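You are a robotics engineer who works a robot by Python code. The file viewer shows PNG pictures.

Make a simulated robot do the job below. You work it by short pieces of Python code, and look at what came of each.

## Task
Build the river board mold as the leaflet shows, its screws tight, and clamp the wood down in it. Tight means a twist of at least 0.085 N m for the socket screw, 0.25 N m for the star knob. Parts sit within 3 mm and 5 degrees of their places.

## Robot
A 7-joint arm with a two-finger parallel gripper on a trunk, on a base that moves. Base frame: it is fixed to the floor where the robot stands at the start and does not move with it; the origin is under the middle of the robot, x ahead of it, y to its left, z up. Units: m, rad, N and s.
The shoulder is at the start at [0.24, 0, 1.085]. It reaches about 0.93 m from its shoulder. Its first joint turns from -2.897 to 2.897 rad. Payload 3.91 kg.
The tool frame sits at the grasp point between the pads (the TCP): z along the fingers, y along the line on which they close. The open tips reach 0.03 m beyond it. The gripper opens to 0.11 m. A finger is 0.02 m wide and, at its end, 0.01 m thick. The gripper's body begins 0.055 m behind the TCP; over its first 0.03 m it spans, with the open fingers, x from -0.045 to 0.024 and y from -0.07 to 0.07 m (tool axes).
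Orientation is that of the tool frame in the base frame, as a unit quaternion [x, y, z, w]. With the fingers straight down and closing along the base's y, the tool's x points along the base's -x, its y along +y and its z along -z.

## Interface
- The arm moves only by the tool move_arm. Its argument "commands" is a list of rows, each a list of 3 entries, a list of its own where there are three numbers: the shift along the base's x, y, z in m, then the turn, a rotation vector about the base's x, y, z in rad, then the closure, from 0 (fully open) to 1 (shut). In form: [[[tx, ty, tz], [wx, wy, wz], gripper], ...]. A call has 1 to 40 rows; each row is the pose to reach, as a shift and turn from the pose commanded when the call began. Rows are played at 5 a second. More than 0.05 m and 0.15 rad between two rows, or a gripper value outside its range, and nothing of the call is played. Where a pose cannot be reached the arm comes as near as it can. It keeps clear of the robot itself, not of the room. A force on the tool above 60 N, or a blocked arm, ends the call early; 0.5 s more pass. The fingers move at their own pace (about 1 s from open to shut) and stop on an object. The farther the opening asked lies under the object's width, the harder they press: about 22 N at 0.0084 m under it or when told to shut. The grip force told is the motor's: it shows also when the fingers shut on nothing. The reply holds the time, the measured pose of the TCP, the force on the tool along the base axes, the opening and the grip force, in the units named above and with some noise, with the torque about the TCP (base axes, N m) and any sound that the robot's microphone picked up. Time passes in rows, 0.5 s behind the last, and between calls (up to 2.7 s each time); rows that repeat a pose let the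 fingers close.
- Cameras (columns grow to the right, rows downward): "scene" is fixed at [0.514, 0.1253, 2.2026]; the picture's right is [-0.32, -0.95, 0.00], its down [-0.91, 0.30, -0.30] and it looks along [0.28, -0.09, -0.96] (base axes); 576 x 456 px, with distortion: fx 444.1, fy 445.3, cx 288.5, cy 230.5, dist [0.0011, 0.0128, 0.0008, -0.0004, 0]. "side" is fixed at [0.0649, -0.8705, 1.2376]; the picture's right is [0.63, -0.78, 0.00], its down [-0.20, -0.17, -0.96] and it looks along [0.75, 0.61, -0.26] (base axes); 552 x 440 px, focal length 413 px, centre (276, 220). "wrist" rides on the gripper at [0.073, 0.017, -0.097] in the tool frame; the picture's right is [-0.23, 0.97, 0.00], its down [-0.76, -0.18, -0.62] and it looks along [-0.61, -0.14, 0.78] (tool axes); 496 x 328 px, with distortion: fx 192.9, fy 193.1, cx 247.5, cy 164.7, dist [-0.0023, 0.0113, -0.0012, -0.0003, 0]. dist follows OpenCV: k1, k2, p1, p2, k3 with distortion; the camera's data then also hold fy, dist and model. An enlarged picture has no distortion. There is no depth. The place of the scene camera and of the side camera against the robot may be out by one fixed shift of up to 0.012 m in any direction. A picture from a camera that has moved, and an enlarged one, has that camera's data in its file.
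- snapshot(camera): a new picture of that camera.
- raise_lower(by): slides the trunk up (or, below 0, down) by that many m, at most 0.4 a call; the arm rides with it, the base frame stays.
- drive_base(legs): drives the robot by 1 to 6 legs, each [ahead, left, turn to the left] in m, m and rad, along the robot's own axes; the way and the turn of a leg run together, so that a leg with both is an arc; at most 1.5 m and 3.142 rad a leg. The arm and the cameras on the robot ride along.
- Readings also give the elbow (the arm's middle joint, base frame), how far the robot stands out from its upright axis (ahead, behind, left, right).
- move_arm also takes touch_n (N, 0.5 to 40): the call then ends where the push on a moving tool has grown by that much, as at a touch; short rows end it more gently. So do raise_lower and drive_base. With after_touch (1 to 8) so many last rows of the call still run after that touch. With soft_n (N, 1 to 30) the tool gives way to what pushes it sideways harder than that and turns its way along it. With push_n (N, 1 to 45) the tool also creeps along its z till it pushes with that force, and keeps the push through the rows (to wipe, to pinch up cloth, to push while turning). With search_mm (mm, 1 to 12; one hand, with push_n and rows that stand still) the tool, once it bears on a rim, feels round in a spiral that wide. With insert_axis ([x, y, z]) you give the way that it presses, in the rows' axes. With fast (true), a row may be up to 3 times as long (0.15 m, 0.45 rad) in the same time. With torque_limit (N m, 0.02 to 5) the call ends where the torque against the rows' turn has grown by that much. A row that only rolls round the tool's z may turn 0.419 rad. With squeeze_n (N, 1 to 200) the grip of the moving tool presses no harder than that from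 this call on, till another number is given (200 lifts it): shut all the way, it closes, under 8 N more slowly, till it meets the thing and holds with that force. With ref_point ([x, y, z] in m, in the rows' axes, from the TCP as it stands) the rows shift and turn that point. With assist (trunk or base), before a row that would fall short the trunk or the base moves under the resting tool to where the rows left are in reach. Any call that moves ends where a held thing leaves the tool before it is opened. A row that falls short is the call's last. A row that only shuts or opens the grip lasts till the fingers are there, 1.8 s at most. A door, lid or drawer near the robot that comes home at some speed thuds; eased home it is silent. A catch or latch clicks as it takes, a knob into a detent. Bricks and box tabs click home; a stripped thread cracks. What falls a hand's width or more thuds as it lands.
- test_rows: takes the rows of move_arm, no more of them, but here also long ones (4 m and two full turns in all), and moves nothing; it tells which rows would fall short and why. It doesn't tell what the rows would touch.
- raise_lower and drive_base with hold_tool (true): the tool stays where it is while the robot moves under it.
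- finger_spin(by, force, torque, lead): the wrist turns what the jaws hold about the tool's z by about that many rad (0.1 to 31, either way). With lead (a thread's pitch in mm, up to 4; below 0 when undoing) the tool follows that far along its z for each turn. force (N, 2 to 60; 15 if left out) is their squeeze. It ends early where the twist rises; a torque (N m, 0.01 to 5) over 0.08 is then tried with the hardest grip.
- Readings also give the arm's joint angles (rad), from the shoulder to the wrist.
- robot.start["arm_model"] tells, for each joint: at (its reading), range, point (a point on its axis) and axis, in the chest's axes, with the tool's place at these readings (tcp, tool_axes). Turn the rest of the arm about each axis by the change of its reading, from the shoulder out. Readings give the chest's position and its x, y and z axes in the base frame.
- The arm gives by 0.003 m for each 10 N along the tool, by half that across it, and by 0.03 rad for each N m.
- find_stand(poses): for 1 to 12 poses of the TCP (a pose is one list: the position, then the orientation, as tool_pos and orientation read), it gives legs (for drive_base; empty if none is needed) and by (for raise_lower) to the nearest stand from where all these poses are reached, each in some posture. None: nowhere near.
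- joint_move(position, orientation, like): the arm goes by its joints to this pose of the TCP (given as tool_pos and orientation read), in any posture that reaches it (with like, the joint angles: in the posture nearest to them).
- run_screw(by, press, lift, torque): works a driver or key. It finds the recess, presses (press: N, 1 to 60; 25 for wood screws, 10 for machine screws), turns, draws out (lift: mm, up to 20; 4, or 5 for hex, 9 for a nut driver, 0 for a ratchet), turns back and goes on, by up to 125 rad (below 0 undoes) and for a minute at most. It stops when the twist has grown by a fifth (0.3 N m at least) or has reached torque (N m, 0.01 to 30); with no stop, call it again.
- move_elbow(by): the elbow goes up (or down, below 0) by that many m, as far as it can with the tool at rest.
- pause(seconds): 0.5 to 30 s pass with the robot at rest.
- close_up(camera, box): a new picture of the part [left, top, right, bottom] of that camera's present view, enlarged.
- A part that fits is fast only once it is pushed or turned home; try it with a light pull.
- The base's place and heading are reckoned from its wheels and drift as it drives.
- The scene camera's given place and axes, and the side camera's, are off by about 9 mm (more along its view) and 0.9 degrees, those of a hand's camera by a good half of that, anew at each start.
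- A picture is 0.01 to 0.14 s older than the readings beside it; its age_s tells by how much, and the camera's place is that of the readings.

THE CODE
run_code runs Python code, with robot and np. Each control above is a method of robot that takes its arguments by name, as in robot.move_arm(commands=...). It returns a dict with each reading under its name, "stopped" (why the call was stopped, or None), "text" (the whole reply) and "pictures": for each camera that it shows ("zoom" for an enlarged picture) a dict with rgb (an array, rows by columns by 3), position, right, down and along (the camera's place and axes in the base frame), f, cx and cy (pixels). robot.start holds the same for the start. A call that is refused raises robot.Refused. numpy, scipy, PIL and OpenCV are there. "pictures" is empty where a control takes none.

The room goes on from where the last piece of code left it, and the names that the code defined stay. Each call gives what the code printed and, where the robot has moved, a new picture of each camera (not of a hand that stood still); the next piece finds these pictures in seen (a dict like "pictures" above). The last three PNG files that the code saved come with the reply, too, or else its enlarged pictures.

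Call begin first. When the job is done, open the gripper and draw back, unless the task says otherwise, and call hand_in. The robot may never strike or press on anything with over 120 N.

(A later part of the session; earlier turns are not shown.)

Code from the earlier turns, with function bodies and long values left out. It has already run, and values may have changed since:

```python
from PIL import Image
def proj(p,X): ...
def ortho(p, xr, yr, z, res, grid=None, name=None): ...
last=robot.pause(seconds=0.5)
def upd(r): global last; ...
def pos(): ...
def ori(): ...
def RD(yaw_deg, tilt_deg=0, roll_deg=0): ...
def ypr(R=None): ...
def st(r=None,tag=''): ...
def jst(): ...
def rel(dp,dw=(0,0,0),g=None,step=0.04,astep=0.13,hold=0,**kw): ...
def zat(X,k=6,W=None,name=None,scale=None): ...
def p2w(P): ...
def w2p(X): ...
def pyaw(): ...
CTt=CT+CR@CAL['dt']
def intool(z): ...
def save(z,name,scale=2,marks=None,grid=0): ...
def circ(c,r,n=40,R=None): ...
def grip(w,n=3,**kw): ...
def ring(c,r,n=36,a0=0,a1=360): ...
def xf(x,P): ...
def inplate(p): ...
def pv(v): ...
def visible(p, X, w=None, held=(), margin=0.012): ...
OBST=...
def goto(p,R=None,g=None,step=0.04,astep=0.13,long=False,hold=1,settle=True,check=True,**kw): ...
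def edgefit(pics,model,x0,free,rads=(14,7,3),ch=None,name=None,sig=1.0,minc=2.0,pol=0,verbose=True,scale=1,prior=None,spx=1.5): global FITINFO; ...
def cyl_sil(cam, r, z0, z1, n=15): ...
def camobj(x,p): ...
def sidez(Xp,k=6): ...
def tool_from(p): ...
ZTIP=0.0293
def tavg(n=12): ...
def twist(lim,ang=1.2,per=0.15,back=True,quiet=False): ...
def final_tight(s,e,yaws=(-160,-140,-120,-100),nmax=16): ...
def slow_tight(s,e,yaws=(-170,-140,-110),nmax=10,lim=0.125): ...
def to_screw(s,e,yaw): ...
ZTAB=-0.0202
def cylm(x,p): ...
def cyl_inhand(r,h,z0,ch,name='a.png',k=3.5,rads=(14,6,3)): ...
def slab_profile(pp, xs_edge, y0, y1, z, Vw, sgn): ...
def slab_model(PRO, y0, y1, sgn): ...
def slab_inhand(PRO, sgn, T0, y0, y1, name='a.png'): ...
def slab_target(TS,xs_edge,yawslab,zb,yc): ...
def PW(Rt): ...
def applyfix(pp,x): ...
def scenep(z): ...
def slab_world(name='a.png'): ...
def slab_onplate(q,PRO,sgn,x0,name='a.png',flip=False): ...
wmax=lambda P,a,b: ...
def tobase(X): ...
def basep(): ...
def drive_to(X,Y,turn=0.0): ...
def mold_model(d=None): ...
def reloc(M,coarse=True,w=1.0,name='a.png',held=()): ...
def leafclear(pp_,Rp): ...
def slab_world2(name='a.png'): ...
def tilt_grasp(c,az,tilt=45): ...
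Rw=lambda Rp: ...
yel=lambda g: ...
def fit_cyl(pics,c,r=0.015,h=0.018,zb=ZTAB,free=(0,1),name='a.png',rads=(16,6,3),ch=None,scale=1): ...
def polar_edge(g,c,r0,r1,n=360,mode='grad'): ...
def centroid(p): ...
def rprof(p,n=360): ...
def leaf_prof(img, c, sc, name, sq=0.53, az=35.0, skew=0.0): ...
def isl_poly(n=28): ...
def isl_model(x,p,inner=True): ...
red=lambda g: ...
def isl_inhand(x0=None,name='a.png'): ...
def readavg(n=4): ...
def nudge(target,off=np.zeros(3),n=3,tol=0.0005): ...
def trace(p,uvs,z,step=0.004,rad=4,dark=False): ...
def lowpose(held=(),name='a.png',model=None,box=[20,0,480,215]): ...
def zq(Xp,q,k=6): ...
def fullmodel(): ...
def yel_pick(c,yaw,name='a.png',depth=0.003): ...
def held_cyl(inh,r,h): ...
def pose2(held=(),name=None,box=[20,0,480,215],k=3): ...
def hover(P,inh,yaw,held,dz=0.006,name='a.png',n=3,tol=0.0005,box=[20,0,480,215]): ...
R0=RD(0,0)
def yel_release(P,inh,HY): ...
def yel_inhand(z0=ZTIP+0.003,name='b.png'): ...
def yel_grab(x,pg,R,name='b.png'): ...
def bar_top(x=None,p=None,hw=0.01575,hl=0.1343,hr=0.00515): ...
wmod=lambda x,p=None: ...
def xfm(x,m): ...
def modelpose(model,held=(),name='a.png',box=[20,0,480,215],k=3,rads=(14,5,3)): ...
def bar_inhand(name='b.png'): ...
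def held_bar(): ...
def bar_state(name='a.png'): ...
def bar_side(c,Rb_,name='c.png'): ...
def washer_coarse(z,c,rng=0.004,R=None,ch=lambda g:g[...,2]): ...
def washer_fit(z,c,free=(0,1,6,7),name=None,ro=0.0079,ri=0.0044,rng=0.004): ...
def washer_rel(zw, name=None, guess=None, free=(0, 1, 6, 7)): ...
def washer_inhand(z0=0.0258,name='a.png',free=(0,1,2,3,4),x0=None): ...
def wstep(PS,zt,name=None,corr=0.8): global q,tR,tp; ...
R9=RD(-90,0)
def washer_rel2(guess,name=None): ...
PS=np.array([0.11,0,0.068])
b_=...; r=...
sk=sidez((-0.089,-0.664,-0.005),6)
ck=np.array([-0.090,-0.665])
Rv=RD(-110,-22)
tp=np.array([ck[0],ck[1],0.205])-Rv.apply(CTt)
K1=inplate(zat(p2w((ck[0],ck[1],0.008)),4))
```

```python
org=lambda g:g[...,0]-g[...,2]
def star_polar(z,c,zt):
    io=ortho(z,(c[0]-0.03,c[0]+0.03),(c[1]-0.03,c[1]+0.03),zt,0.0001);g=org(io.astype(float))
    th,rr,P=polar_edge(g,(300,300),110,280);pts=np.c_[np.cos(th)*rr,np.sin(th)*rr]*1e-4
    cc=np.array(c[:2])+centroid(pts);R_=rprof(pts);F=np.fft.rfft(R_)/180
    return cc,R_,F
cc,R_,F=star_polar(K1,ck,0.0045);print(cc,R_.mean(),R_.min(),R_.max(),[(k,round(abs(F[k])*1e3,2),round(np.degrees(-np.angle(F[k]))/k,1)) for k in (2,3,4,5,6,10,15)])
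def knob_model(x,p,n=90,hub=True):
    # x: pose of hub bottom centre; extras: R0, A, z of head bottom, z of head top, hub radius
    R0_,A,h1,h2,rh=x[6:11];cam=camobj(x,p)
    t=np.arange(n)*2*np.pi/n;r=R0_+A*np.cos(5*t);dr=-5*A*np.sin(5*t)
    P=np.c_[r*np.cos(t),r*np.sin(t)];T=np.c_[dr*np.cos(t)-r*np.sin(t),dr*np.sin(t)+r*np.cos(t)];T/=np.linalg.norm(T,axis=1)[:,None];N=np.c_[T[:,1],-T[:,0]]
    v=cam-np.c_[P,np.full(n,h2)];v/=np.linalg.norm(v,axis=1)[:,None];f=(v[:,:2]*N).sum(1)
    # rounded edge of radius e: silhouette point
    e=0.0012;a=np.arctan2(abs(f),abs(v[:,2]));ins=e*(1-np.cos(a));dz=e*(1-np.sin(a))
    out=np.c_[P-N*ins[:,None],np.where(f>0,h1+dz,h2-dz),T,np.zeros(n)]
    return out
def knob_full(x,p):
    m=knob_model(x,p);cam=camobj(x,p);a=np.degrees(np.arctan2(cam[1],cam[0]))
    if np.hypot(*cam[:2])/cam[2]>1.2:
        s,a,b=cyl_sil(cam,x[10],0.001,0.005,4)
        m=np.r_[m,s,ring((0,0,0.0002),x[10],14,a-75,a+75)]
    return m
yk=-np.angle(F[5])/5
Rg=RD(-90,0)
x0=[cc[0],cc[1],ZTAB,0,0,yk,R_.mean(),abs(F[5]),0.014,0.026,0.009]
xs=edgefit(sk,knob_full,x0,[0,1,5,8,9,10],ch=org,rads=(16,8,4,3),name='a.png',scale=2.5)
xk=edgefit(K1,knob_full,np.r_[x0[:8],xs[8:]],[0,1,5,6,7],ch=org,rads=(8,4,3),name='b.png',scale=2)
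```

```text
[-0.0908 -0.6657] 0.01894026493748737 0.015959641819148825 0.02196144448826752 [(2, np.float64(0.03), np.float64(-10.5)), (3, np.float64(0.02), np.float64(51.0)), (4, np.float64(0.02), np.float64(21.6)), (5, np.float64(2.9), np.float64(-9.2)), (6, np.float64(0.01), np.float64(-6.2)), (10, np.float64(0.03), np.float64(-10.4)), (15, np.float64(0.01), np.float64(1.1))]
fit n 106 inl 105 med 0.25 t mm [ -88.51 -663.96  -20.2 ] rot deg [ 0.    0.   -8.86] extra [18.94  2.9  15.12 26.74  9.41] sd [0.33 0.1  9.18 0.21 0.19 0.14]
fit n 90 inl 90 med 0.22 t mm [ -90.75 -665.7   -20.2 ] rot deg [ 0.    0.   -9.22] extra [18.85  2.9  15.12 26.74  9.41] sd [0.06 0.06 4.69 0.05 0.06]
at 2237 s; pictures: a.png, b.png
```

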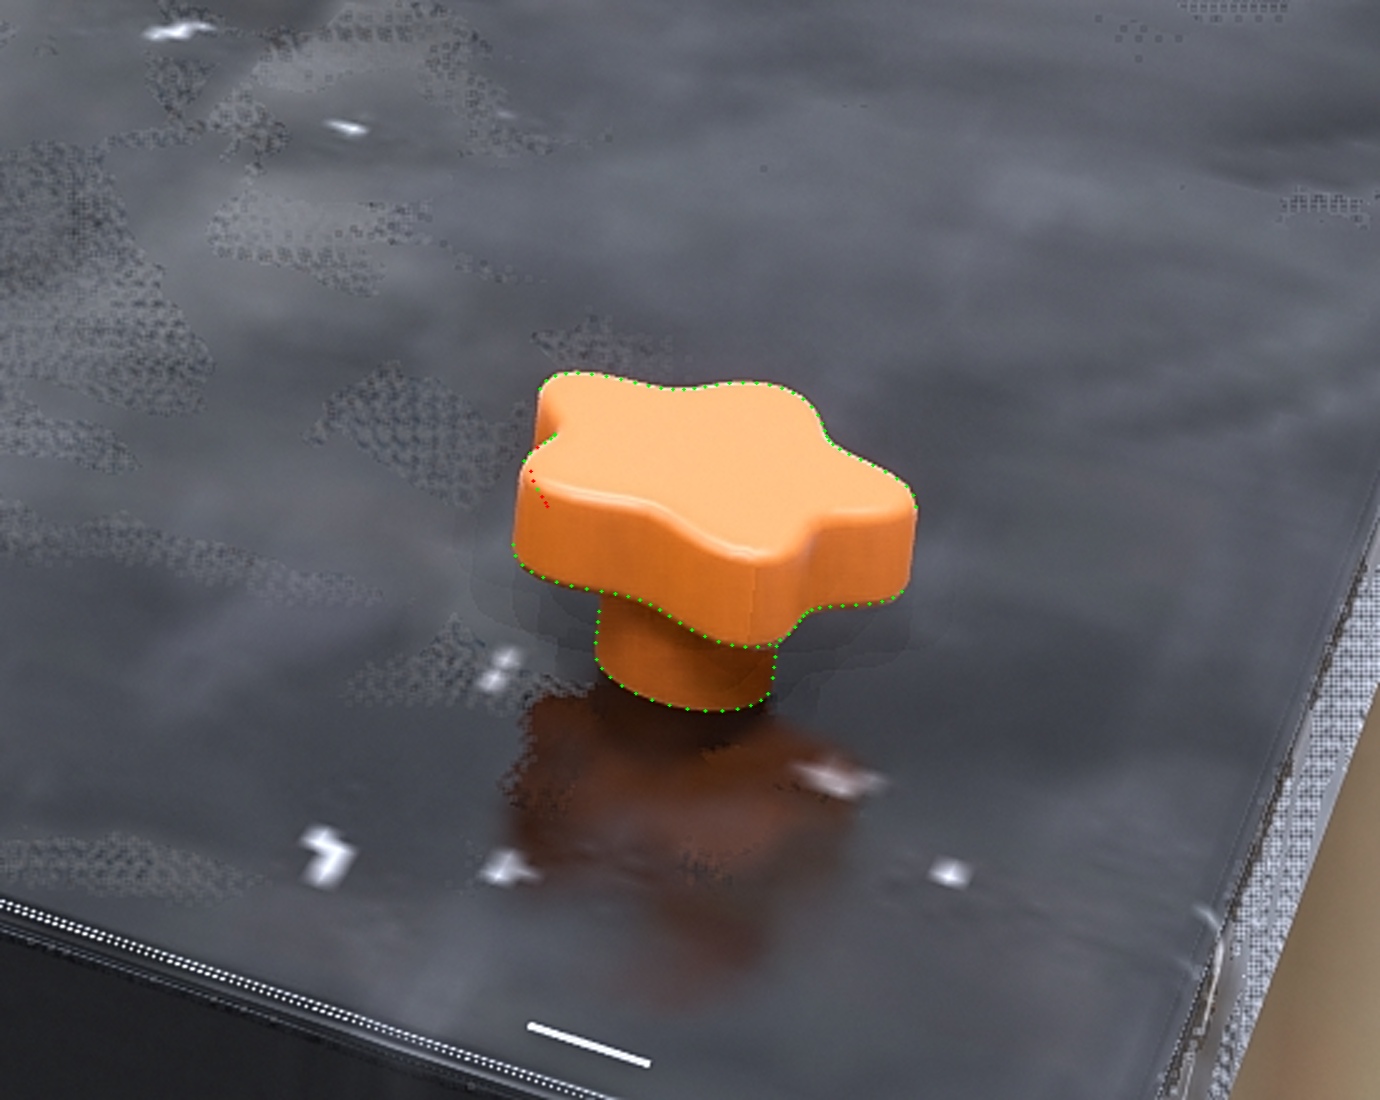

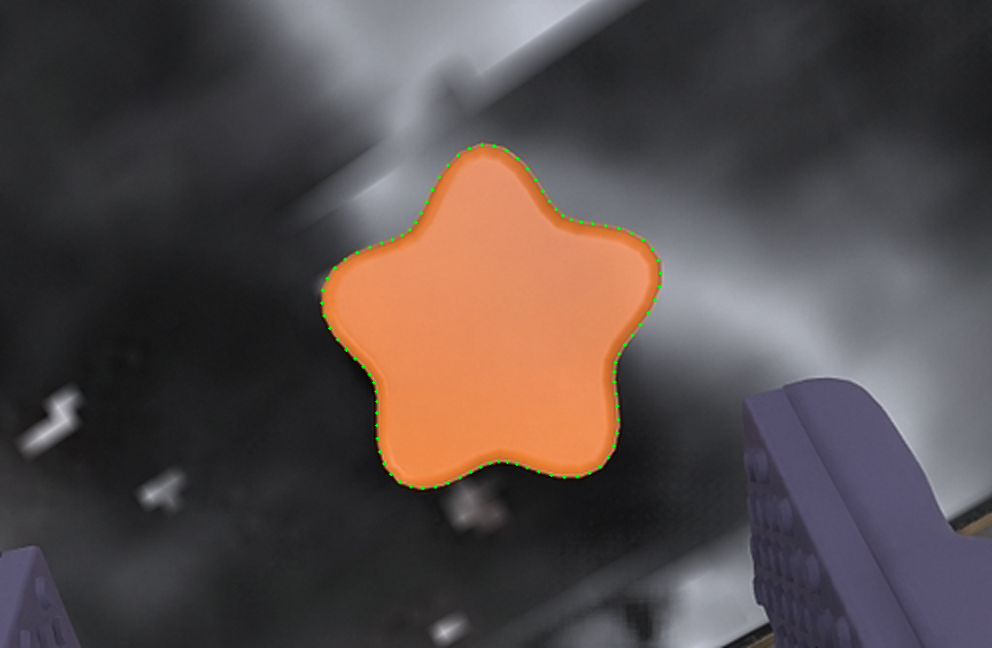

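```python
KP=[0.01885,0.0029,0.0151,0.0267,0.0094]
def knob_fit(z,c,yaw,zb=ZTAB,free=(0,1,5),name=None,rads=(16,6,3),prior=None,vis=True,rot=(0,0)):
    x0=np.r_[c[0],c[1],zb,rot[0],rot[1],yaw,KP];m=knob_model(x0,z)
    if vis: m=m[visible(z,xf(x0,m[:,:3]),margin=0.008)]
    return edgefit(z,m,x0[:6],free,ch=org,rads=rads,name=name,scale=2,prior=prior)
ZK=ZTIP+0.013
def knob_pick(xk,yaw,name='a.png'):
    R=RD(yaw,0);pg=np.array([xk[0],xk[1],ZTAB+ZK])
    goto(p2w(pg+(0,0,0.07)),Rw(R),g=1-0.056/0.11)
    goto(p2w(pg+(0,0,0.025)),Rw(R),step=0.015,touch_n=4)
    z=inplate(zat(p2w((xk[0],xk[1],0.0)),3));tp,tR=tool_from(z);x=knob_fit(z,xk,xk[5]);print(' rel',((x[:3]-tp)*1e3).round(2),ypr(tR))
    rel(pv(x[:3]+(0,0,ZK)-tp),step=0.006,hold=1,touch_n=3);upd(robot.pause(seconds=0.5));st()
    z=inplate(zat(p2w((xk[0],xk[1],0.0)),3));tp,tR=tool_from(z);x=knob_fit(z,x,x[5],name=name,free=(0,1,2,5));print(' rel',((x[:3]-tp)*1e3).round(2),ypr(tR))
    return x,tp,tR
x,tp,tR=knob_pick(xk,np.degrees(xk[5])+72-180);jst()
```

```text
fit n 88 inl 88 med 0.25 t mm [ -90.84 -665.89  -20.2 ] rot deg [ 0.    0.   -9.24] extra [] sd [0.07 0.07 5.77]
 rel [ -0.96   0.42 -67.57] [-117.0169   -0.0532   -0.1578]
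 t 2243.8 pos [0.7115, -0.695, 0.903] ypr [-113.     -0.03   -0.25] F [0.06, 0.25, 0.09] T [0.01, 0.0, -0.01] open 0.0566 gf 0.0 | stop: None 
fit n 87 inl 87 med 0.23 t mm [ -91.27 -666.26  -19.74] rot deg [ 0.    0.   -9.12] extra [] sd [0.12 0.15 0.28 5.29]
 rel [ -0.72   0.54 -42.64] [-116.9494   -0.0728   -0.3015]
q [1.796, 1.62, -1.583, 1.438, -1.52, 1.569, -1.44] elbow [0.3761, -0.5635, 1.1102] base [0.149, -0.2264, 0.085] trunk [-0.61, 0.073]
at 2244 s; pictures: scene, wrist, side, a.png
```

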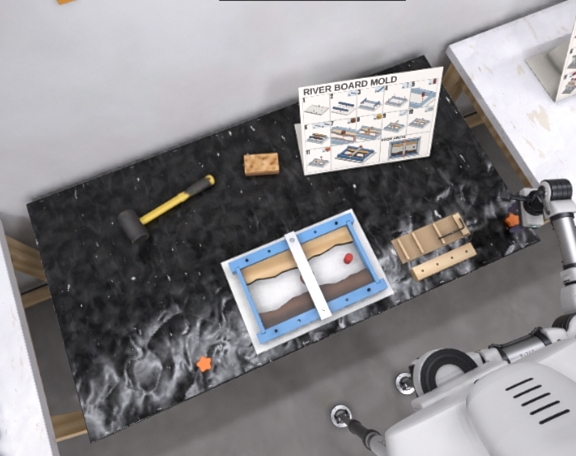

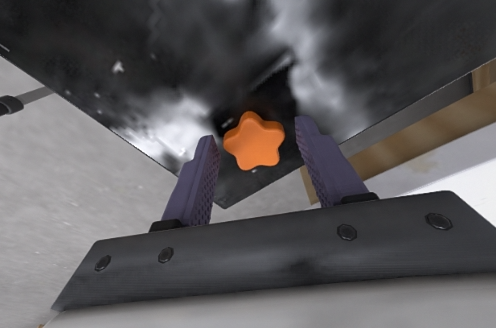

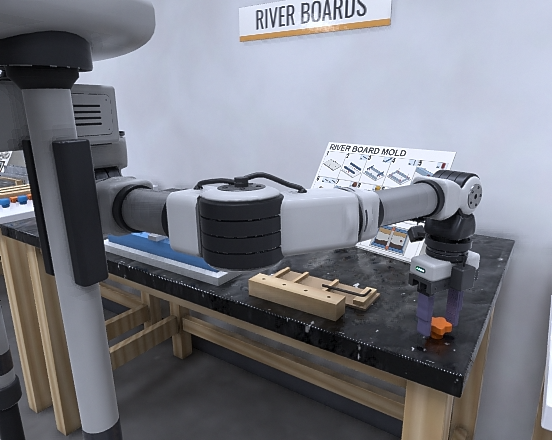

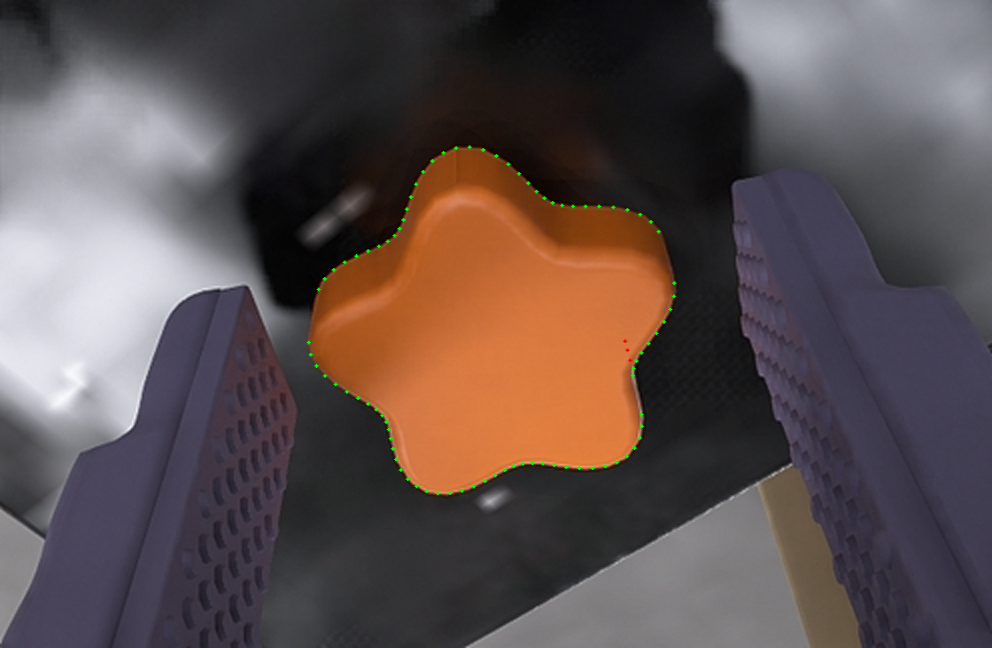

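```python
def knob_center(x,tp,n=3):
    for i in range(n):
        e=(x[:3]-tp);e[2]=0
        if np.linalg.norm(e)<0.0005: break
        rel(pv(e*0.75),hold=1);upd(robot.pause(seconds=0.5))
        z=inplate(zat(p2w(x[:3]+(0,0,0.02)),3));tp,tR=tool_from(z);x=knob_fit(z,x,x[5],zb=x[2],free=(0,1,2,5));print(' rel',((x[:3]-tp)*1e3).round(2))
    return x,tp
def knob_inhand(name='a.png',x0=None,free=(0,1,2,3,4,5)):
    z=intool(zat(pos()+ori().apply((0,0,0.022)),3))
    x0=np.r_[0,0,ZK,np.pi,0,0] if x0 is None else np.array(x0[:6])
    m=knob_model(np.r_[x0,KP],z);m=m[visible(z,xf(x0,m[:,:3]),margin=0.008)]
    return edgefit(z,m,x0,free,ch=org,rads=(14,6,3),name=name,scale=2,prior=[0.002,0.002,0.001,0.03,0.03,0.2])
x,tp=knob_center(x,tp)
grip(0.046,3);grip(0.0,6,squeeze_n=7);st();grip(0.0,4,squeeze_n=200);st()
xi0=knob_inhand(None)
rel((0,0,0.03),step=0.008,hold=1);upd(robot.pause(seconds=0.5));st()
xi=knob_inhand()
save(sidez(w2p(pos())-(0,0,0.025),6),'c.png',scale=2.5)
```

```text
fit n 87 inl 87 med 0.24 t mm [ -90.58 -666.07  -21.28] rot deg [ 0.    0.   -9.06] extra [] sd [0.12 0.14 0.27 5.16]
 rel [  0.28   0.22 -42.69]
 t 2248.7 pos [0.7101, -0.6931, 0.9047] ypr [-113.     -0.03   -0.25] F [0.08, -0.15, 0.0] T [-0.03, 0.01, 0.03] open 0.0413 gf 5.3 | stop: None 
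 t 2249.6 pos [0.7101, -0.6931, 0.9047] ypr [-113.     -0.03   -0.25] F [0.29, -0.15, 0.1] T [0.02, 0.0, 0.02] open 0.0411 gf 21.1 | stop: None 
fit n 73 inl 73 med 0.21 t mm [-0.11 -0.13 42.76] rot deg [179.87  -0.56  -0.03] extra [] sd [ 0.47  0.38  0.38 18.24 15.53  8.65]
 t 2251.3 pos [0.7124, -0.6943, 0.9338] ypr [-113.     -0.03   -0.25] F [0.23, -0.16, -0.22] T [0.02, -0.01, -0.02] open 0.0411 gf 20.3 | stop: None 
fit n 73 inl 73 med 0.24 t mm [-0.15 -0.22 42.84] rot deg [180.1   -0.58  -0.02] extra [] sd [ 0.48  0.39  0.38 18.35 15.67  8.74]
at 2251 s; pictures: scene, wrist, side, a.png, c.png
```

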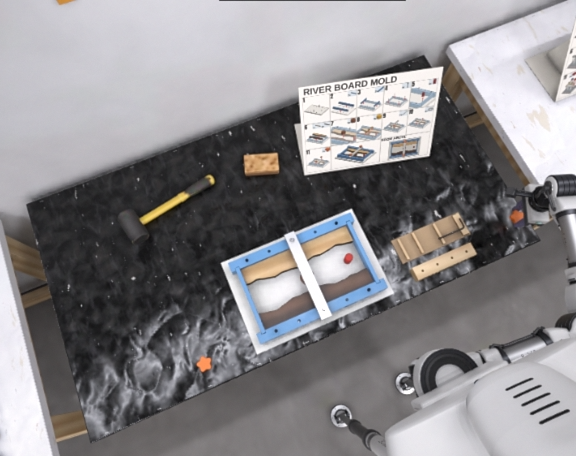

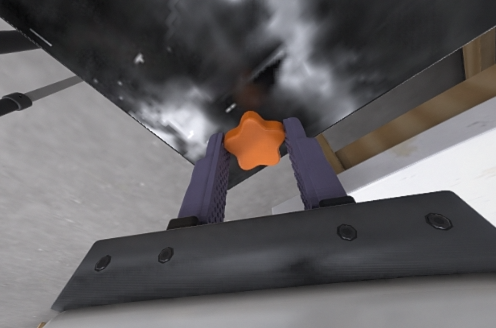

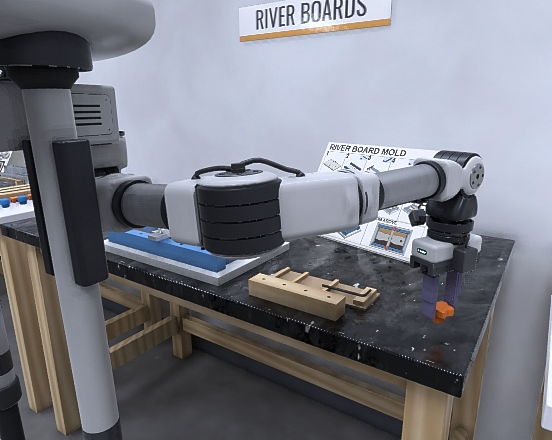

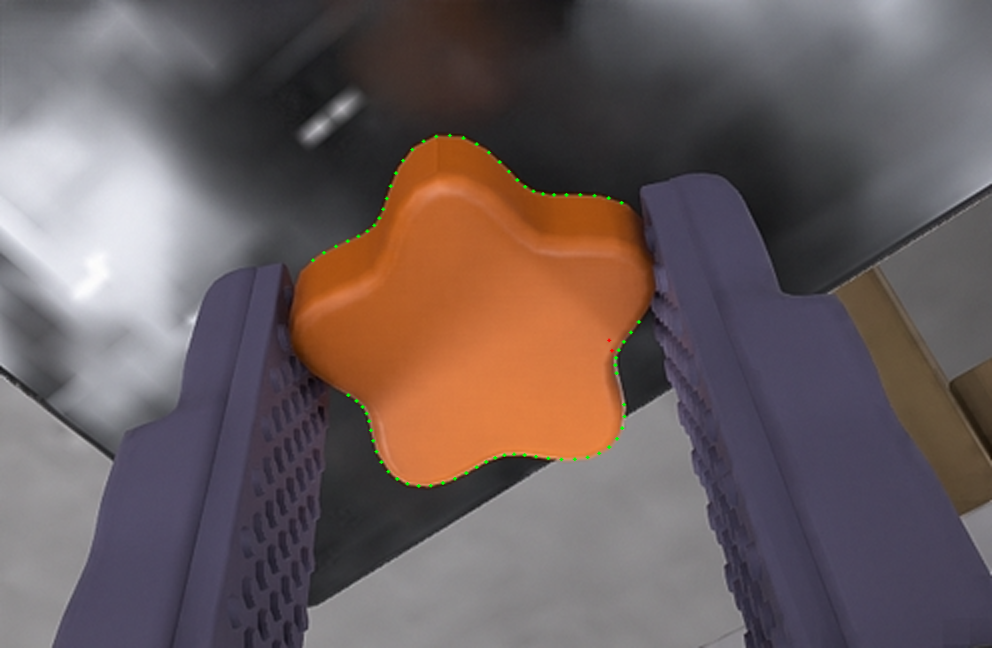

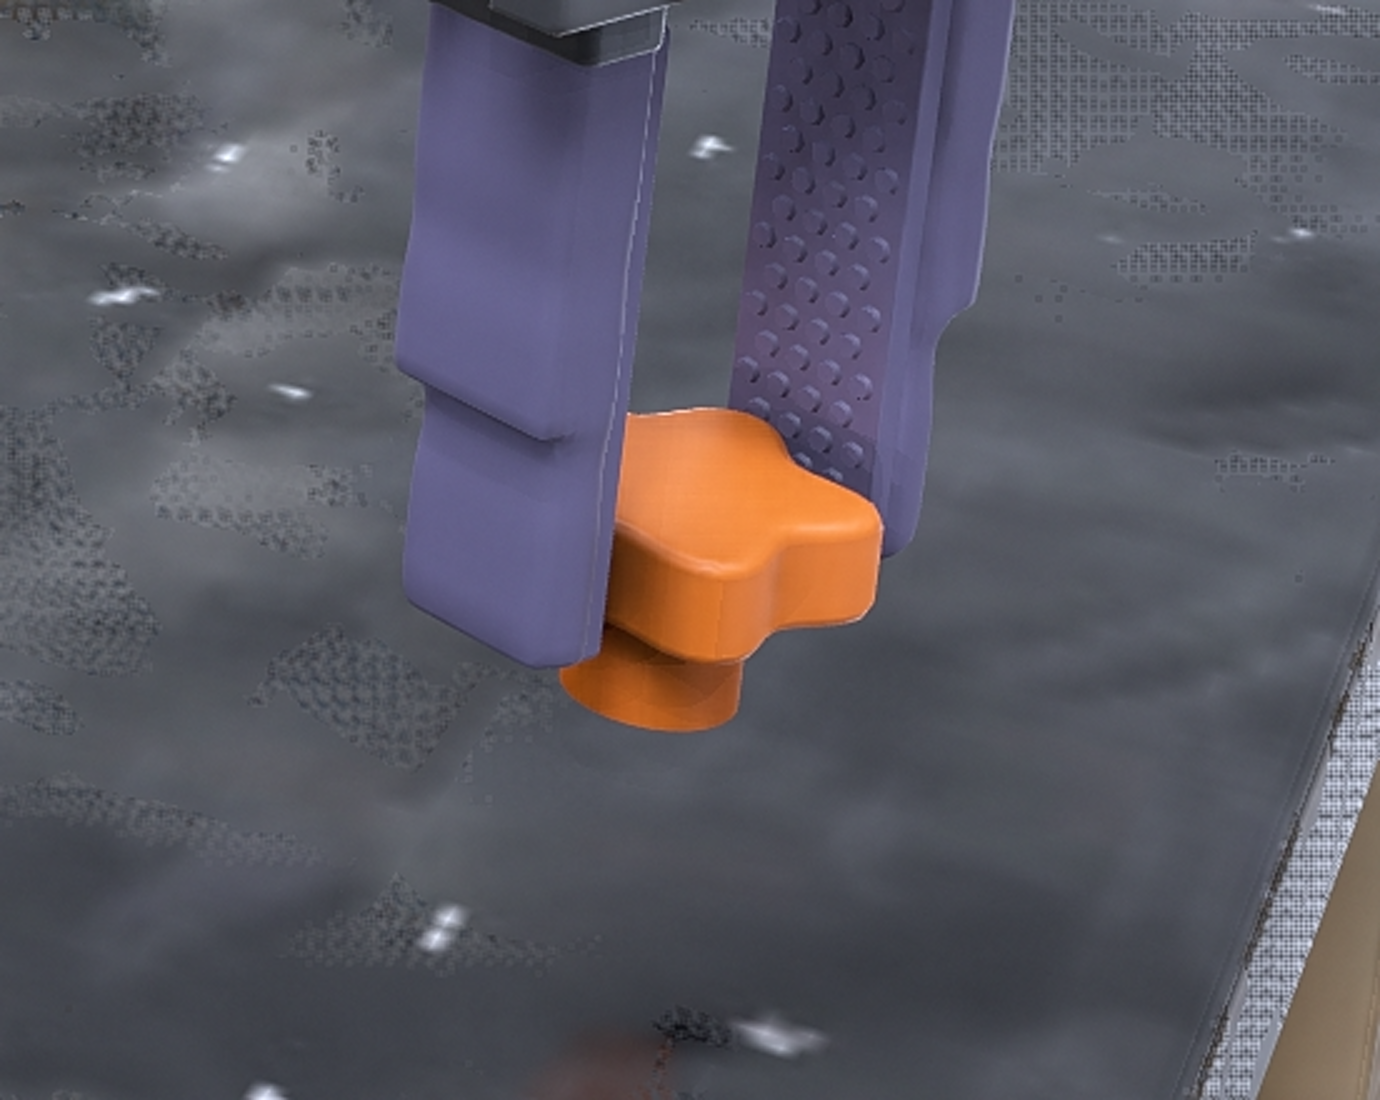

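```python
ink=np.array([0.0,-0.00015,0.04275]);HK=[np.vstack([circ(ink-(0,0,0.027),0.023),circ(ink-(0,0,0.015),0.023),circ(ink,0.0105)])]
PS=np.array([0.11,0,0.068])
goto(p2w((-0.08,-0.62,0.17)),Rw(RD(-110,0)),step=0.025)
goto(p2w((0.03,-0.25,0.18)),Rw(RD(-60,0)),step=0.035)
goto(p2w((0.11,0.0,0.17)),Rw(R0),step=0.035);jst()
goto(p2w(PS+(0,0,0.008)-R0.apply(ink)),Rw(R0),step=0.012,touch_n=3);st()
xi=knob_inhand(None)
tp,tR,q=hover(PS,ink,0,HK,dz=0.003,name='a.png',tol=0.0004,n=4)
def knob_side(PS,b_,name='c.png',sc=4):
    z=sidez(PS+(0,0,0.005),6);im=save(z,None,scale=sc,marks=[circ(b_,0.0094),circ((PS[0],PS[1],0.0556),0.0079)])
    u,v=(proj(z,PS+(0,0,0.005))[0]*sc).astype(int);im=im[max(0,v-400):v+400,max(0,u-450):u+450]
    if name: Image.fromarray(im).save(name)
    return im
knob_side(PS,tp+tR.apply(ink));
```

```text
q [0.583, 1.845, -1.398, 1.669, -1.288, 1.717, -1.995] elbow [0.7089, -0.3367, 1.1954] base [0.149, -0.2264, 0.085] trunk [-0.61, 0.073]
 t 2263.0 pos [0.8649, -0.0147, 0.9984] ypr [ 4.01 -0.11  0.  ] F [0.51, 0.16, -0.24] T [0.03, 0.01, 0.03] open 0.0411 gf 20.9 | stop: None 
fit n 73 inl 73 med 0.25 t mm [-0.2  -0.01 42.99] rot deg [179.6   -0.62  -0.18] extra [] sd [ 0.49  0.39  0.39 18.39 15.73  8.93]
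  at [110.21   2.57  74.85] [ 0.16  0.11 -0.  ] 148 / 159 [0.14 0.17 0.18]
  at [110.38   0.29  71.85] [ 0.16 -0.02  0.02] 151 / 157 [0.13 0.17 0.18]
  at [110.28   0.26  70.83] [0.18 0.1  0.06] 151 / 155 [0.13 0.17 0.18]
at 2265 s; pictures: scene, wrist, side, a.png, c.png
```

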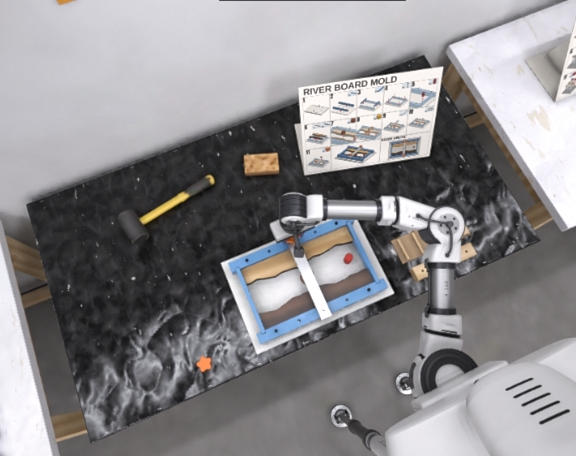

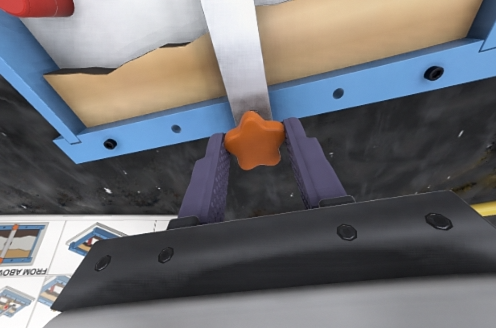

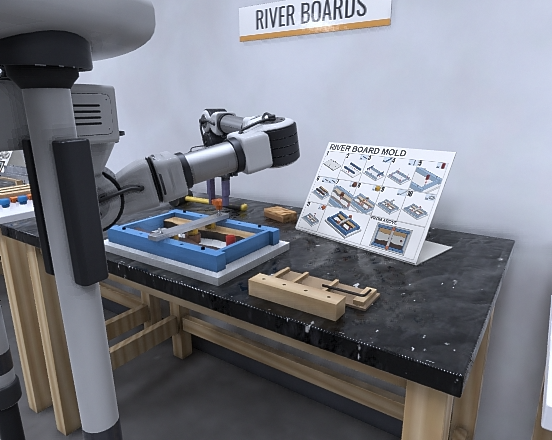

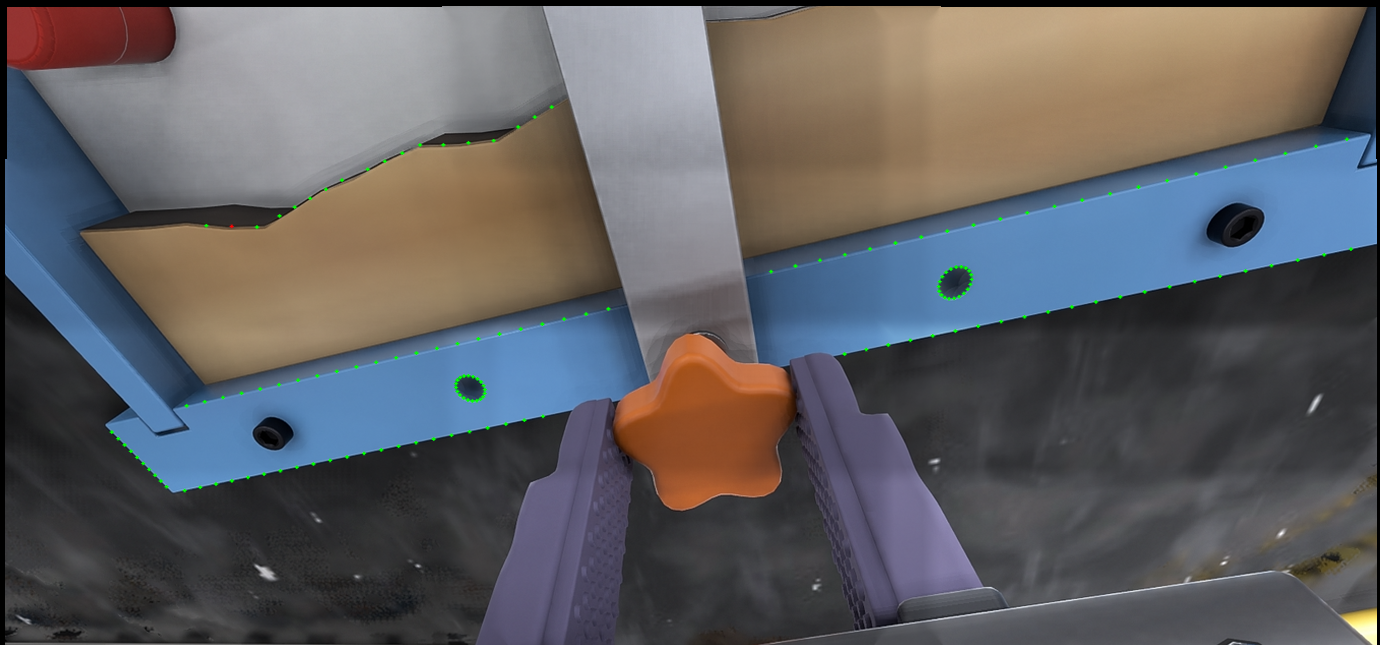

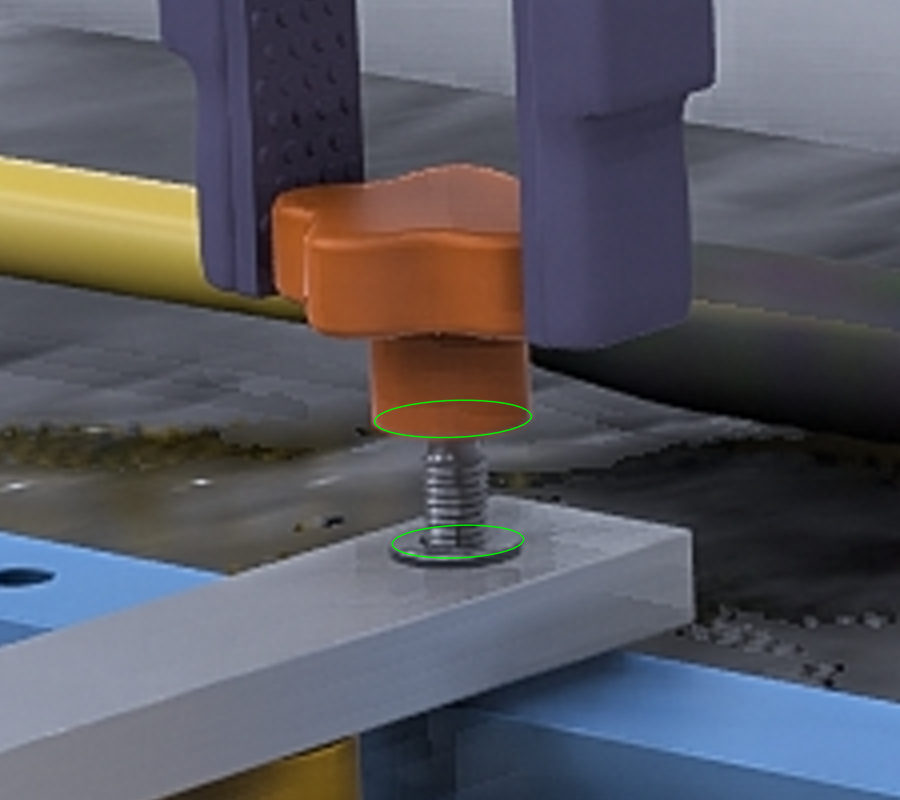

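```python
def kstate(name=None):
    global tp,tR,q
    tp,tR,q=pose2(HK,None);b_=tp+tR.apply(ink)
    print('hub at',(b_*1e3).round(2),ypr(tR).round(2),FITINFO['inl'],'/',FITINFO['n'],'F',last.get('mean force'),'T',last['torque'],'open',last['opening'])
    if name: knob_side(PS,b_,name)
    return b_
r=rel(pv((-0.0002,-0.0002,-0.010)),step=0.0008,touch_n=3);upd(robot.pause(seconds=0.7));print(r['text'][-400:])
b_=kstate('c.png');xi=knob_inhand(None)
```

```text
travel left (down, up): [-0.608, 0.075]
robot x, y, heading: [0.1489, -0.2264, 0.085]
stands out: [0.777, 0.34, 0.34, 0.34]
chest position: [0.2894, -0.2131, 1.0924]
chest axes: [[0.9962, 0.0874, -0.0001], [-0.0874, 0.9962, 0.0], [0.0001, 0.0, 1.0]]
stopped in row 13: the force on the tool changed by as much as was asked; the commanded pose now lies on the row's line, as far along as the tool got
hub at [109.37  -0.06  61.55] [0.17 0.04 0.02] 149 / 156 F [0.7, -0.04, -0.16] T [0.01, -0.02, -0.01] open 0.0411
fit n 74 inl 73 med 0.27 t mm [-0.43  0.06 42.84] rot deg [179.45  -1.27  -0.26] extra [] sd [ 0.52  0.4   0.41 19.08 17.24  8.85]
at 2269 s; pictures: scene, wrist, side, c.png
```

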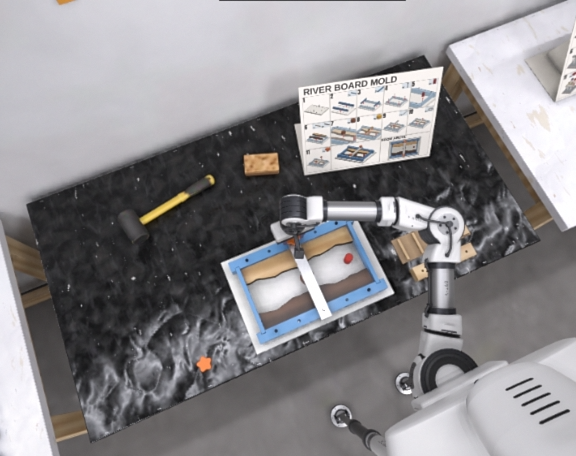

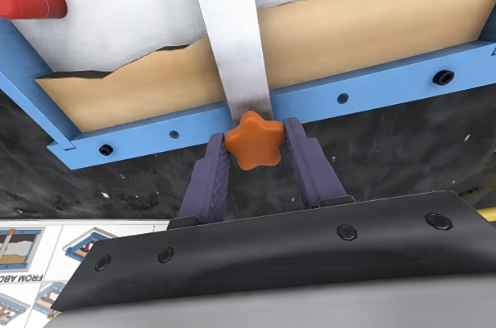

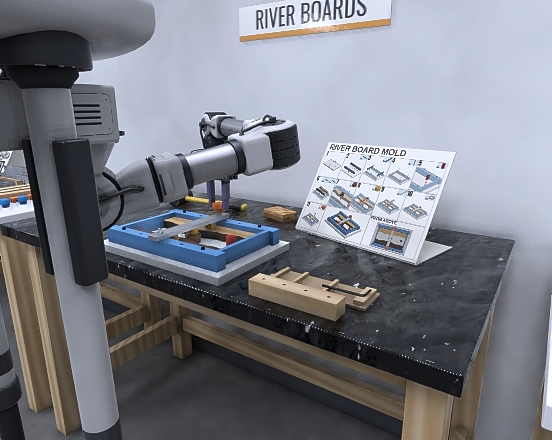

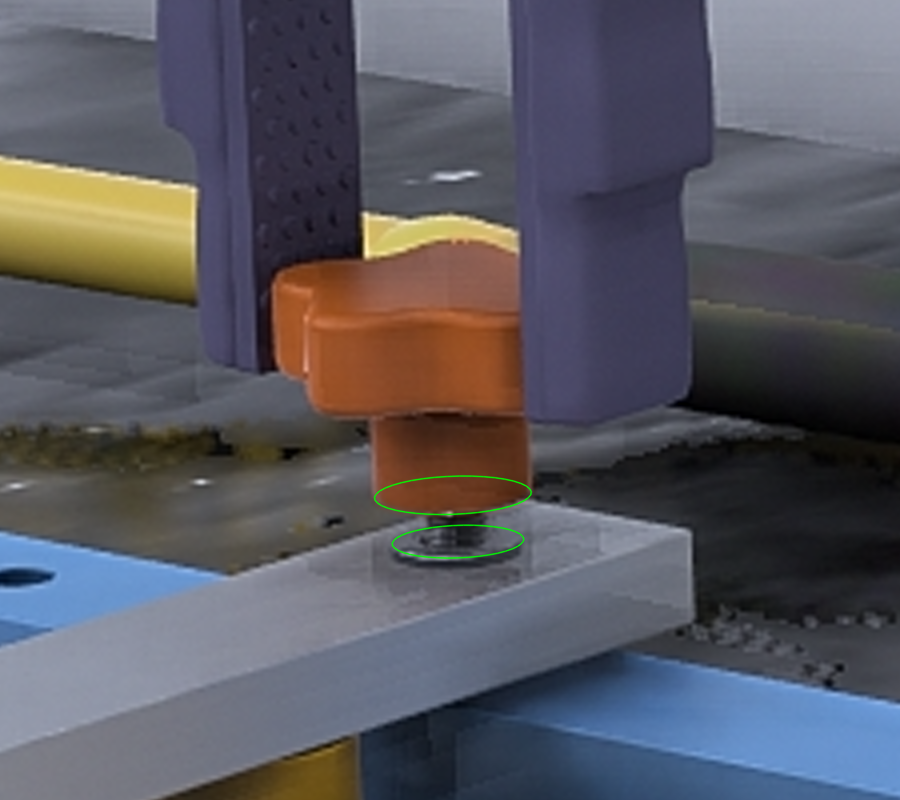

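```python
for i in range(4):
    rel(pv((0.0001,0,-0.0004)),hold=1);upd(robot.pause(seconds=0.7));print(last['mean force'])
    if last['mean force'][2]>1.5: break
b_=kstate()
def yawp(): return ypr()[0]-pyaw()
def stroke(deg=216,lim=0.15,per=0.25,lead=0.00125):
    y0=yawp();r=rel((0,0,-lead*deg/360),(0,0,-np.radians(deg)),astep=per,torque_limit=lim)
    txt=r['text'];upd(robot.pause(seconds=0.6));d=(y0-yawp()-deg+180)%360-180+deg
    print('stroke',round(d,1),'F',last['mean force'],'T',last['torque'],'open',last['opening'],'|',r['stopped'],r.get('sound',''))
    if 'crack' in txt or 'sound' in txt or 'click' in txt: print(txt)
    return bool(r['stopped']),d
f,d=stroke();jst()
b_=kstate('c.png');xi=knob_inhand()
```

```text
[0.53, 0.06, -0.35]
[0.49, -0.08, -0.32]
[1.83, 0.14, -0.86]
[0.27, -0.11, 0.32]
hub at [109.85  -0.14  60.25] [ 0.14  0.04 -0.02] 147 / 151 F [0.27, -0.11, 0.32] T [0.01, 0.01, 0.01] open 0.0408
stroke 215.9 F [1.96, 2.94, -0.29] T [-0.04, -0.01, 0.01] open 0.0408 | None 
q [0.604, 1.915, -1.614, 1.737, -1.243, 1.473, 1.756] elbow [0.7004, -0.3404, 1.2123] base [0.149, -0.2264, 0.085] trunk [-0.608, 0.075]
hub at [110.26  -0.17  59.61] [144.12  -0.28  -0.11] 144 / 149 F [1.96, 2.94, -0.29] T [-0.04, -0.01, 0.01] open 0.0408
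fit n 72 inl 69 med 0.25 t mm [-0.37 -0.17 43.02] rot deg [179.96  -0.77  -0.18] extra [] sd [ 0.52  0.41  0.42 18.93 16.86  9.25]
at 2278 s; pictures: scene, wrist, side, c.png, a.png
```

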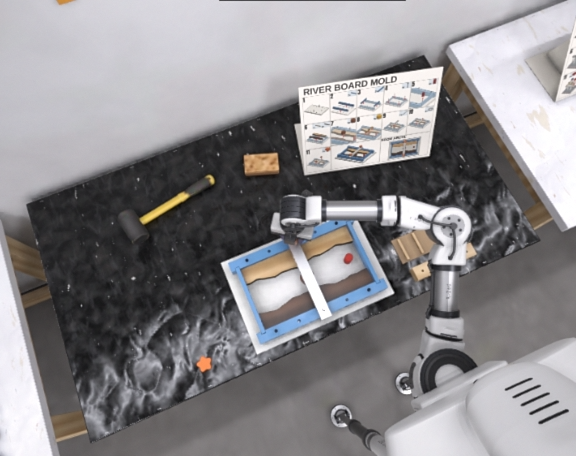

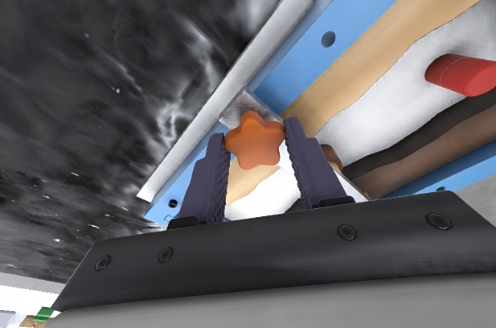

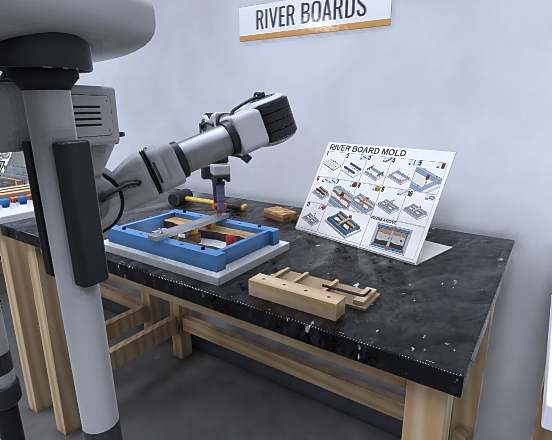

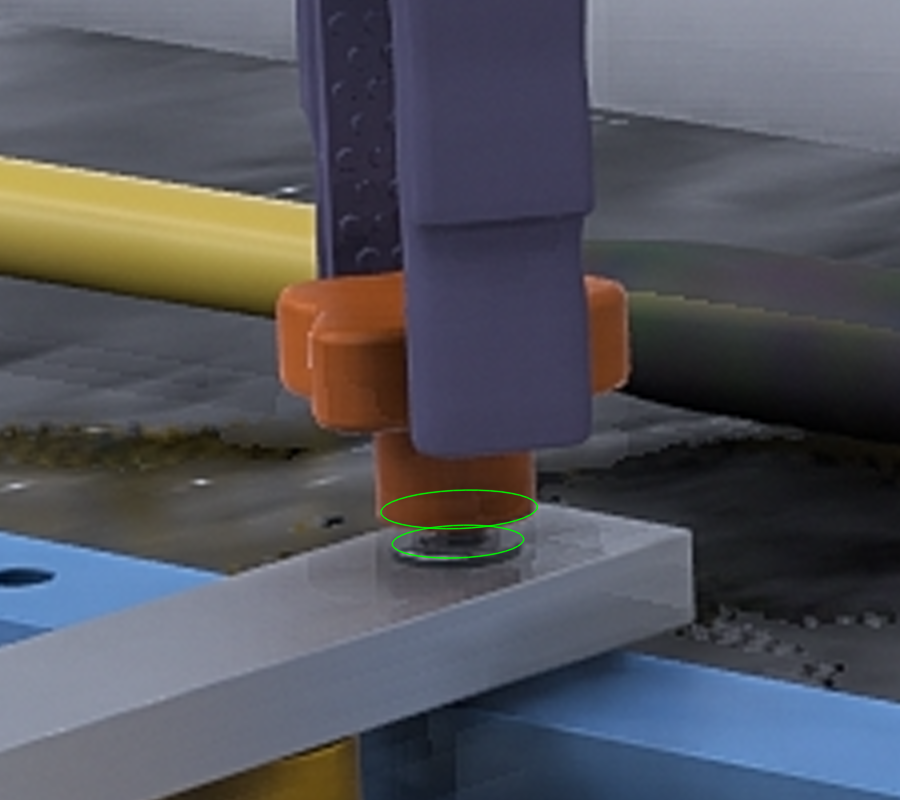

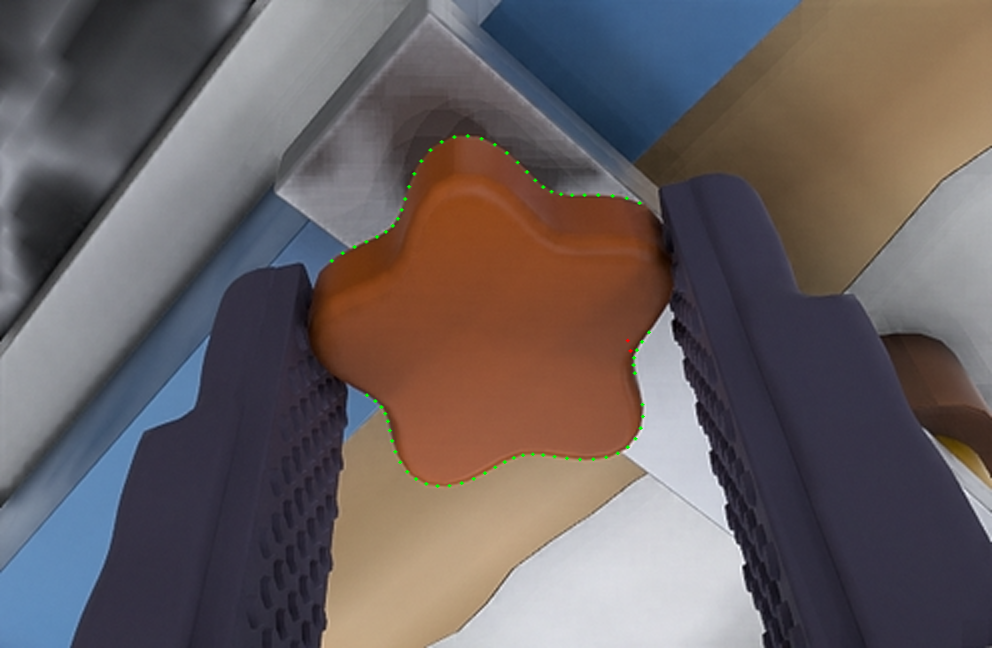

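```python
r=rel((0,0,0.0012),step=0.0006,hold=1);upd(robot.pause(seconds=0.7));b_=kstate()
r=rel((0,0,-0.0012),step=0.0006,hold=1);upd(robot.pause(seconds=0.7));b_=kstate()
```

```text
hub at [110.3   -0.14  59.73] [144.27  -0.25  -0.07] 147 / 152 F [-0.4, 0.41, -2.57] T [-0.01, 0.05, -0.04] open 0.0408
hub at [110.29  -0.15  59.72] [144.28  -0.27  -0.07] 147 / 152 F [-0.34, 0.31, -0.15] T [-0.03, -0.02, -0.01] open 0.0408
at 2281 s; pictures: scene, wrist, side, 4967_zoom.png, 4968_zoom.png, 4969_zoom.png
```

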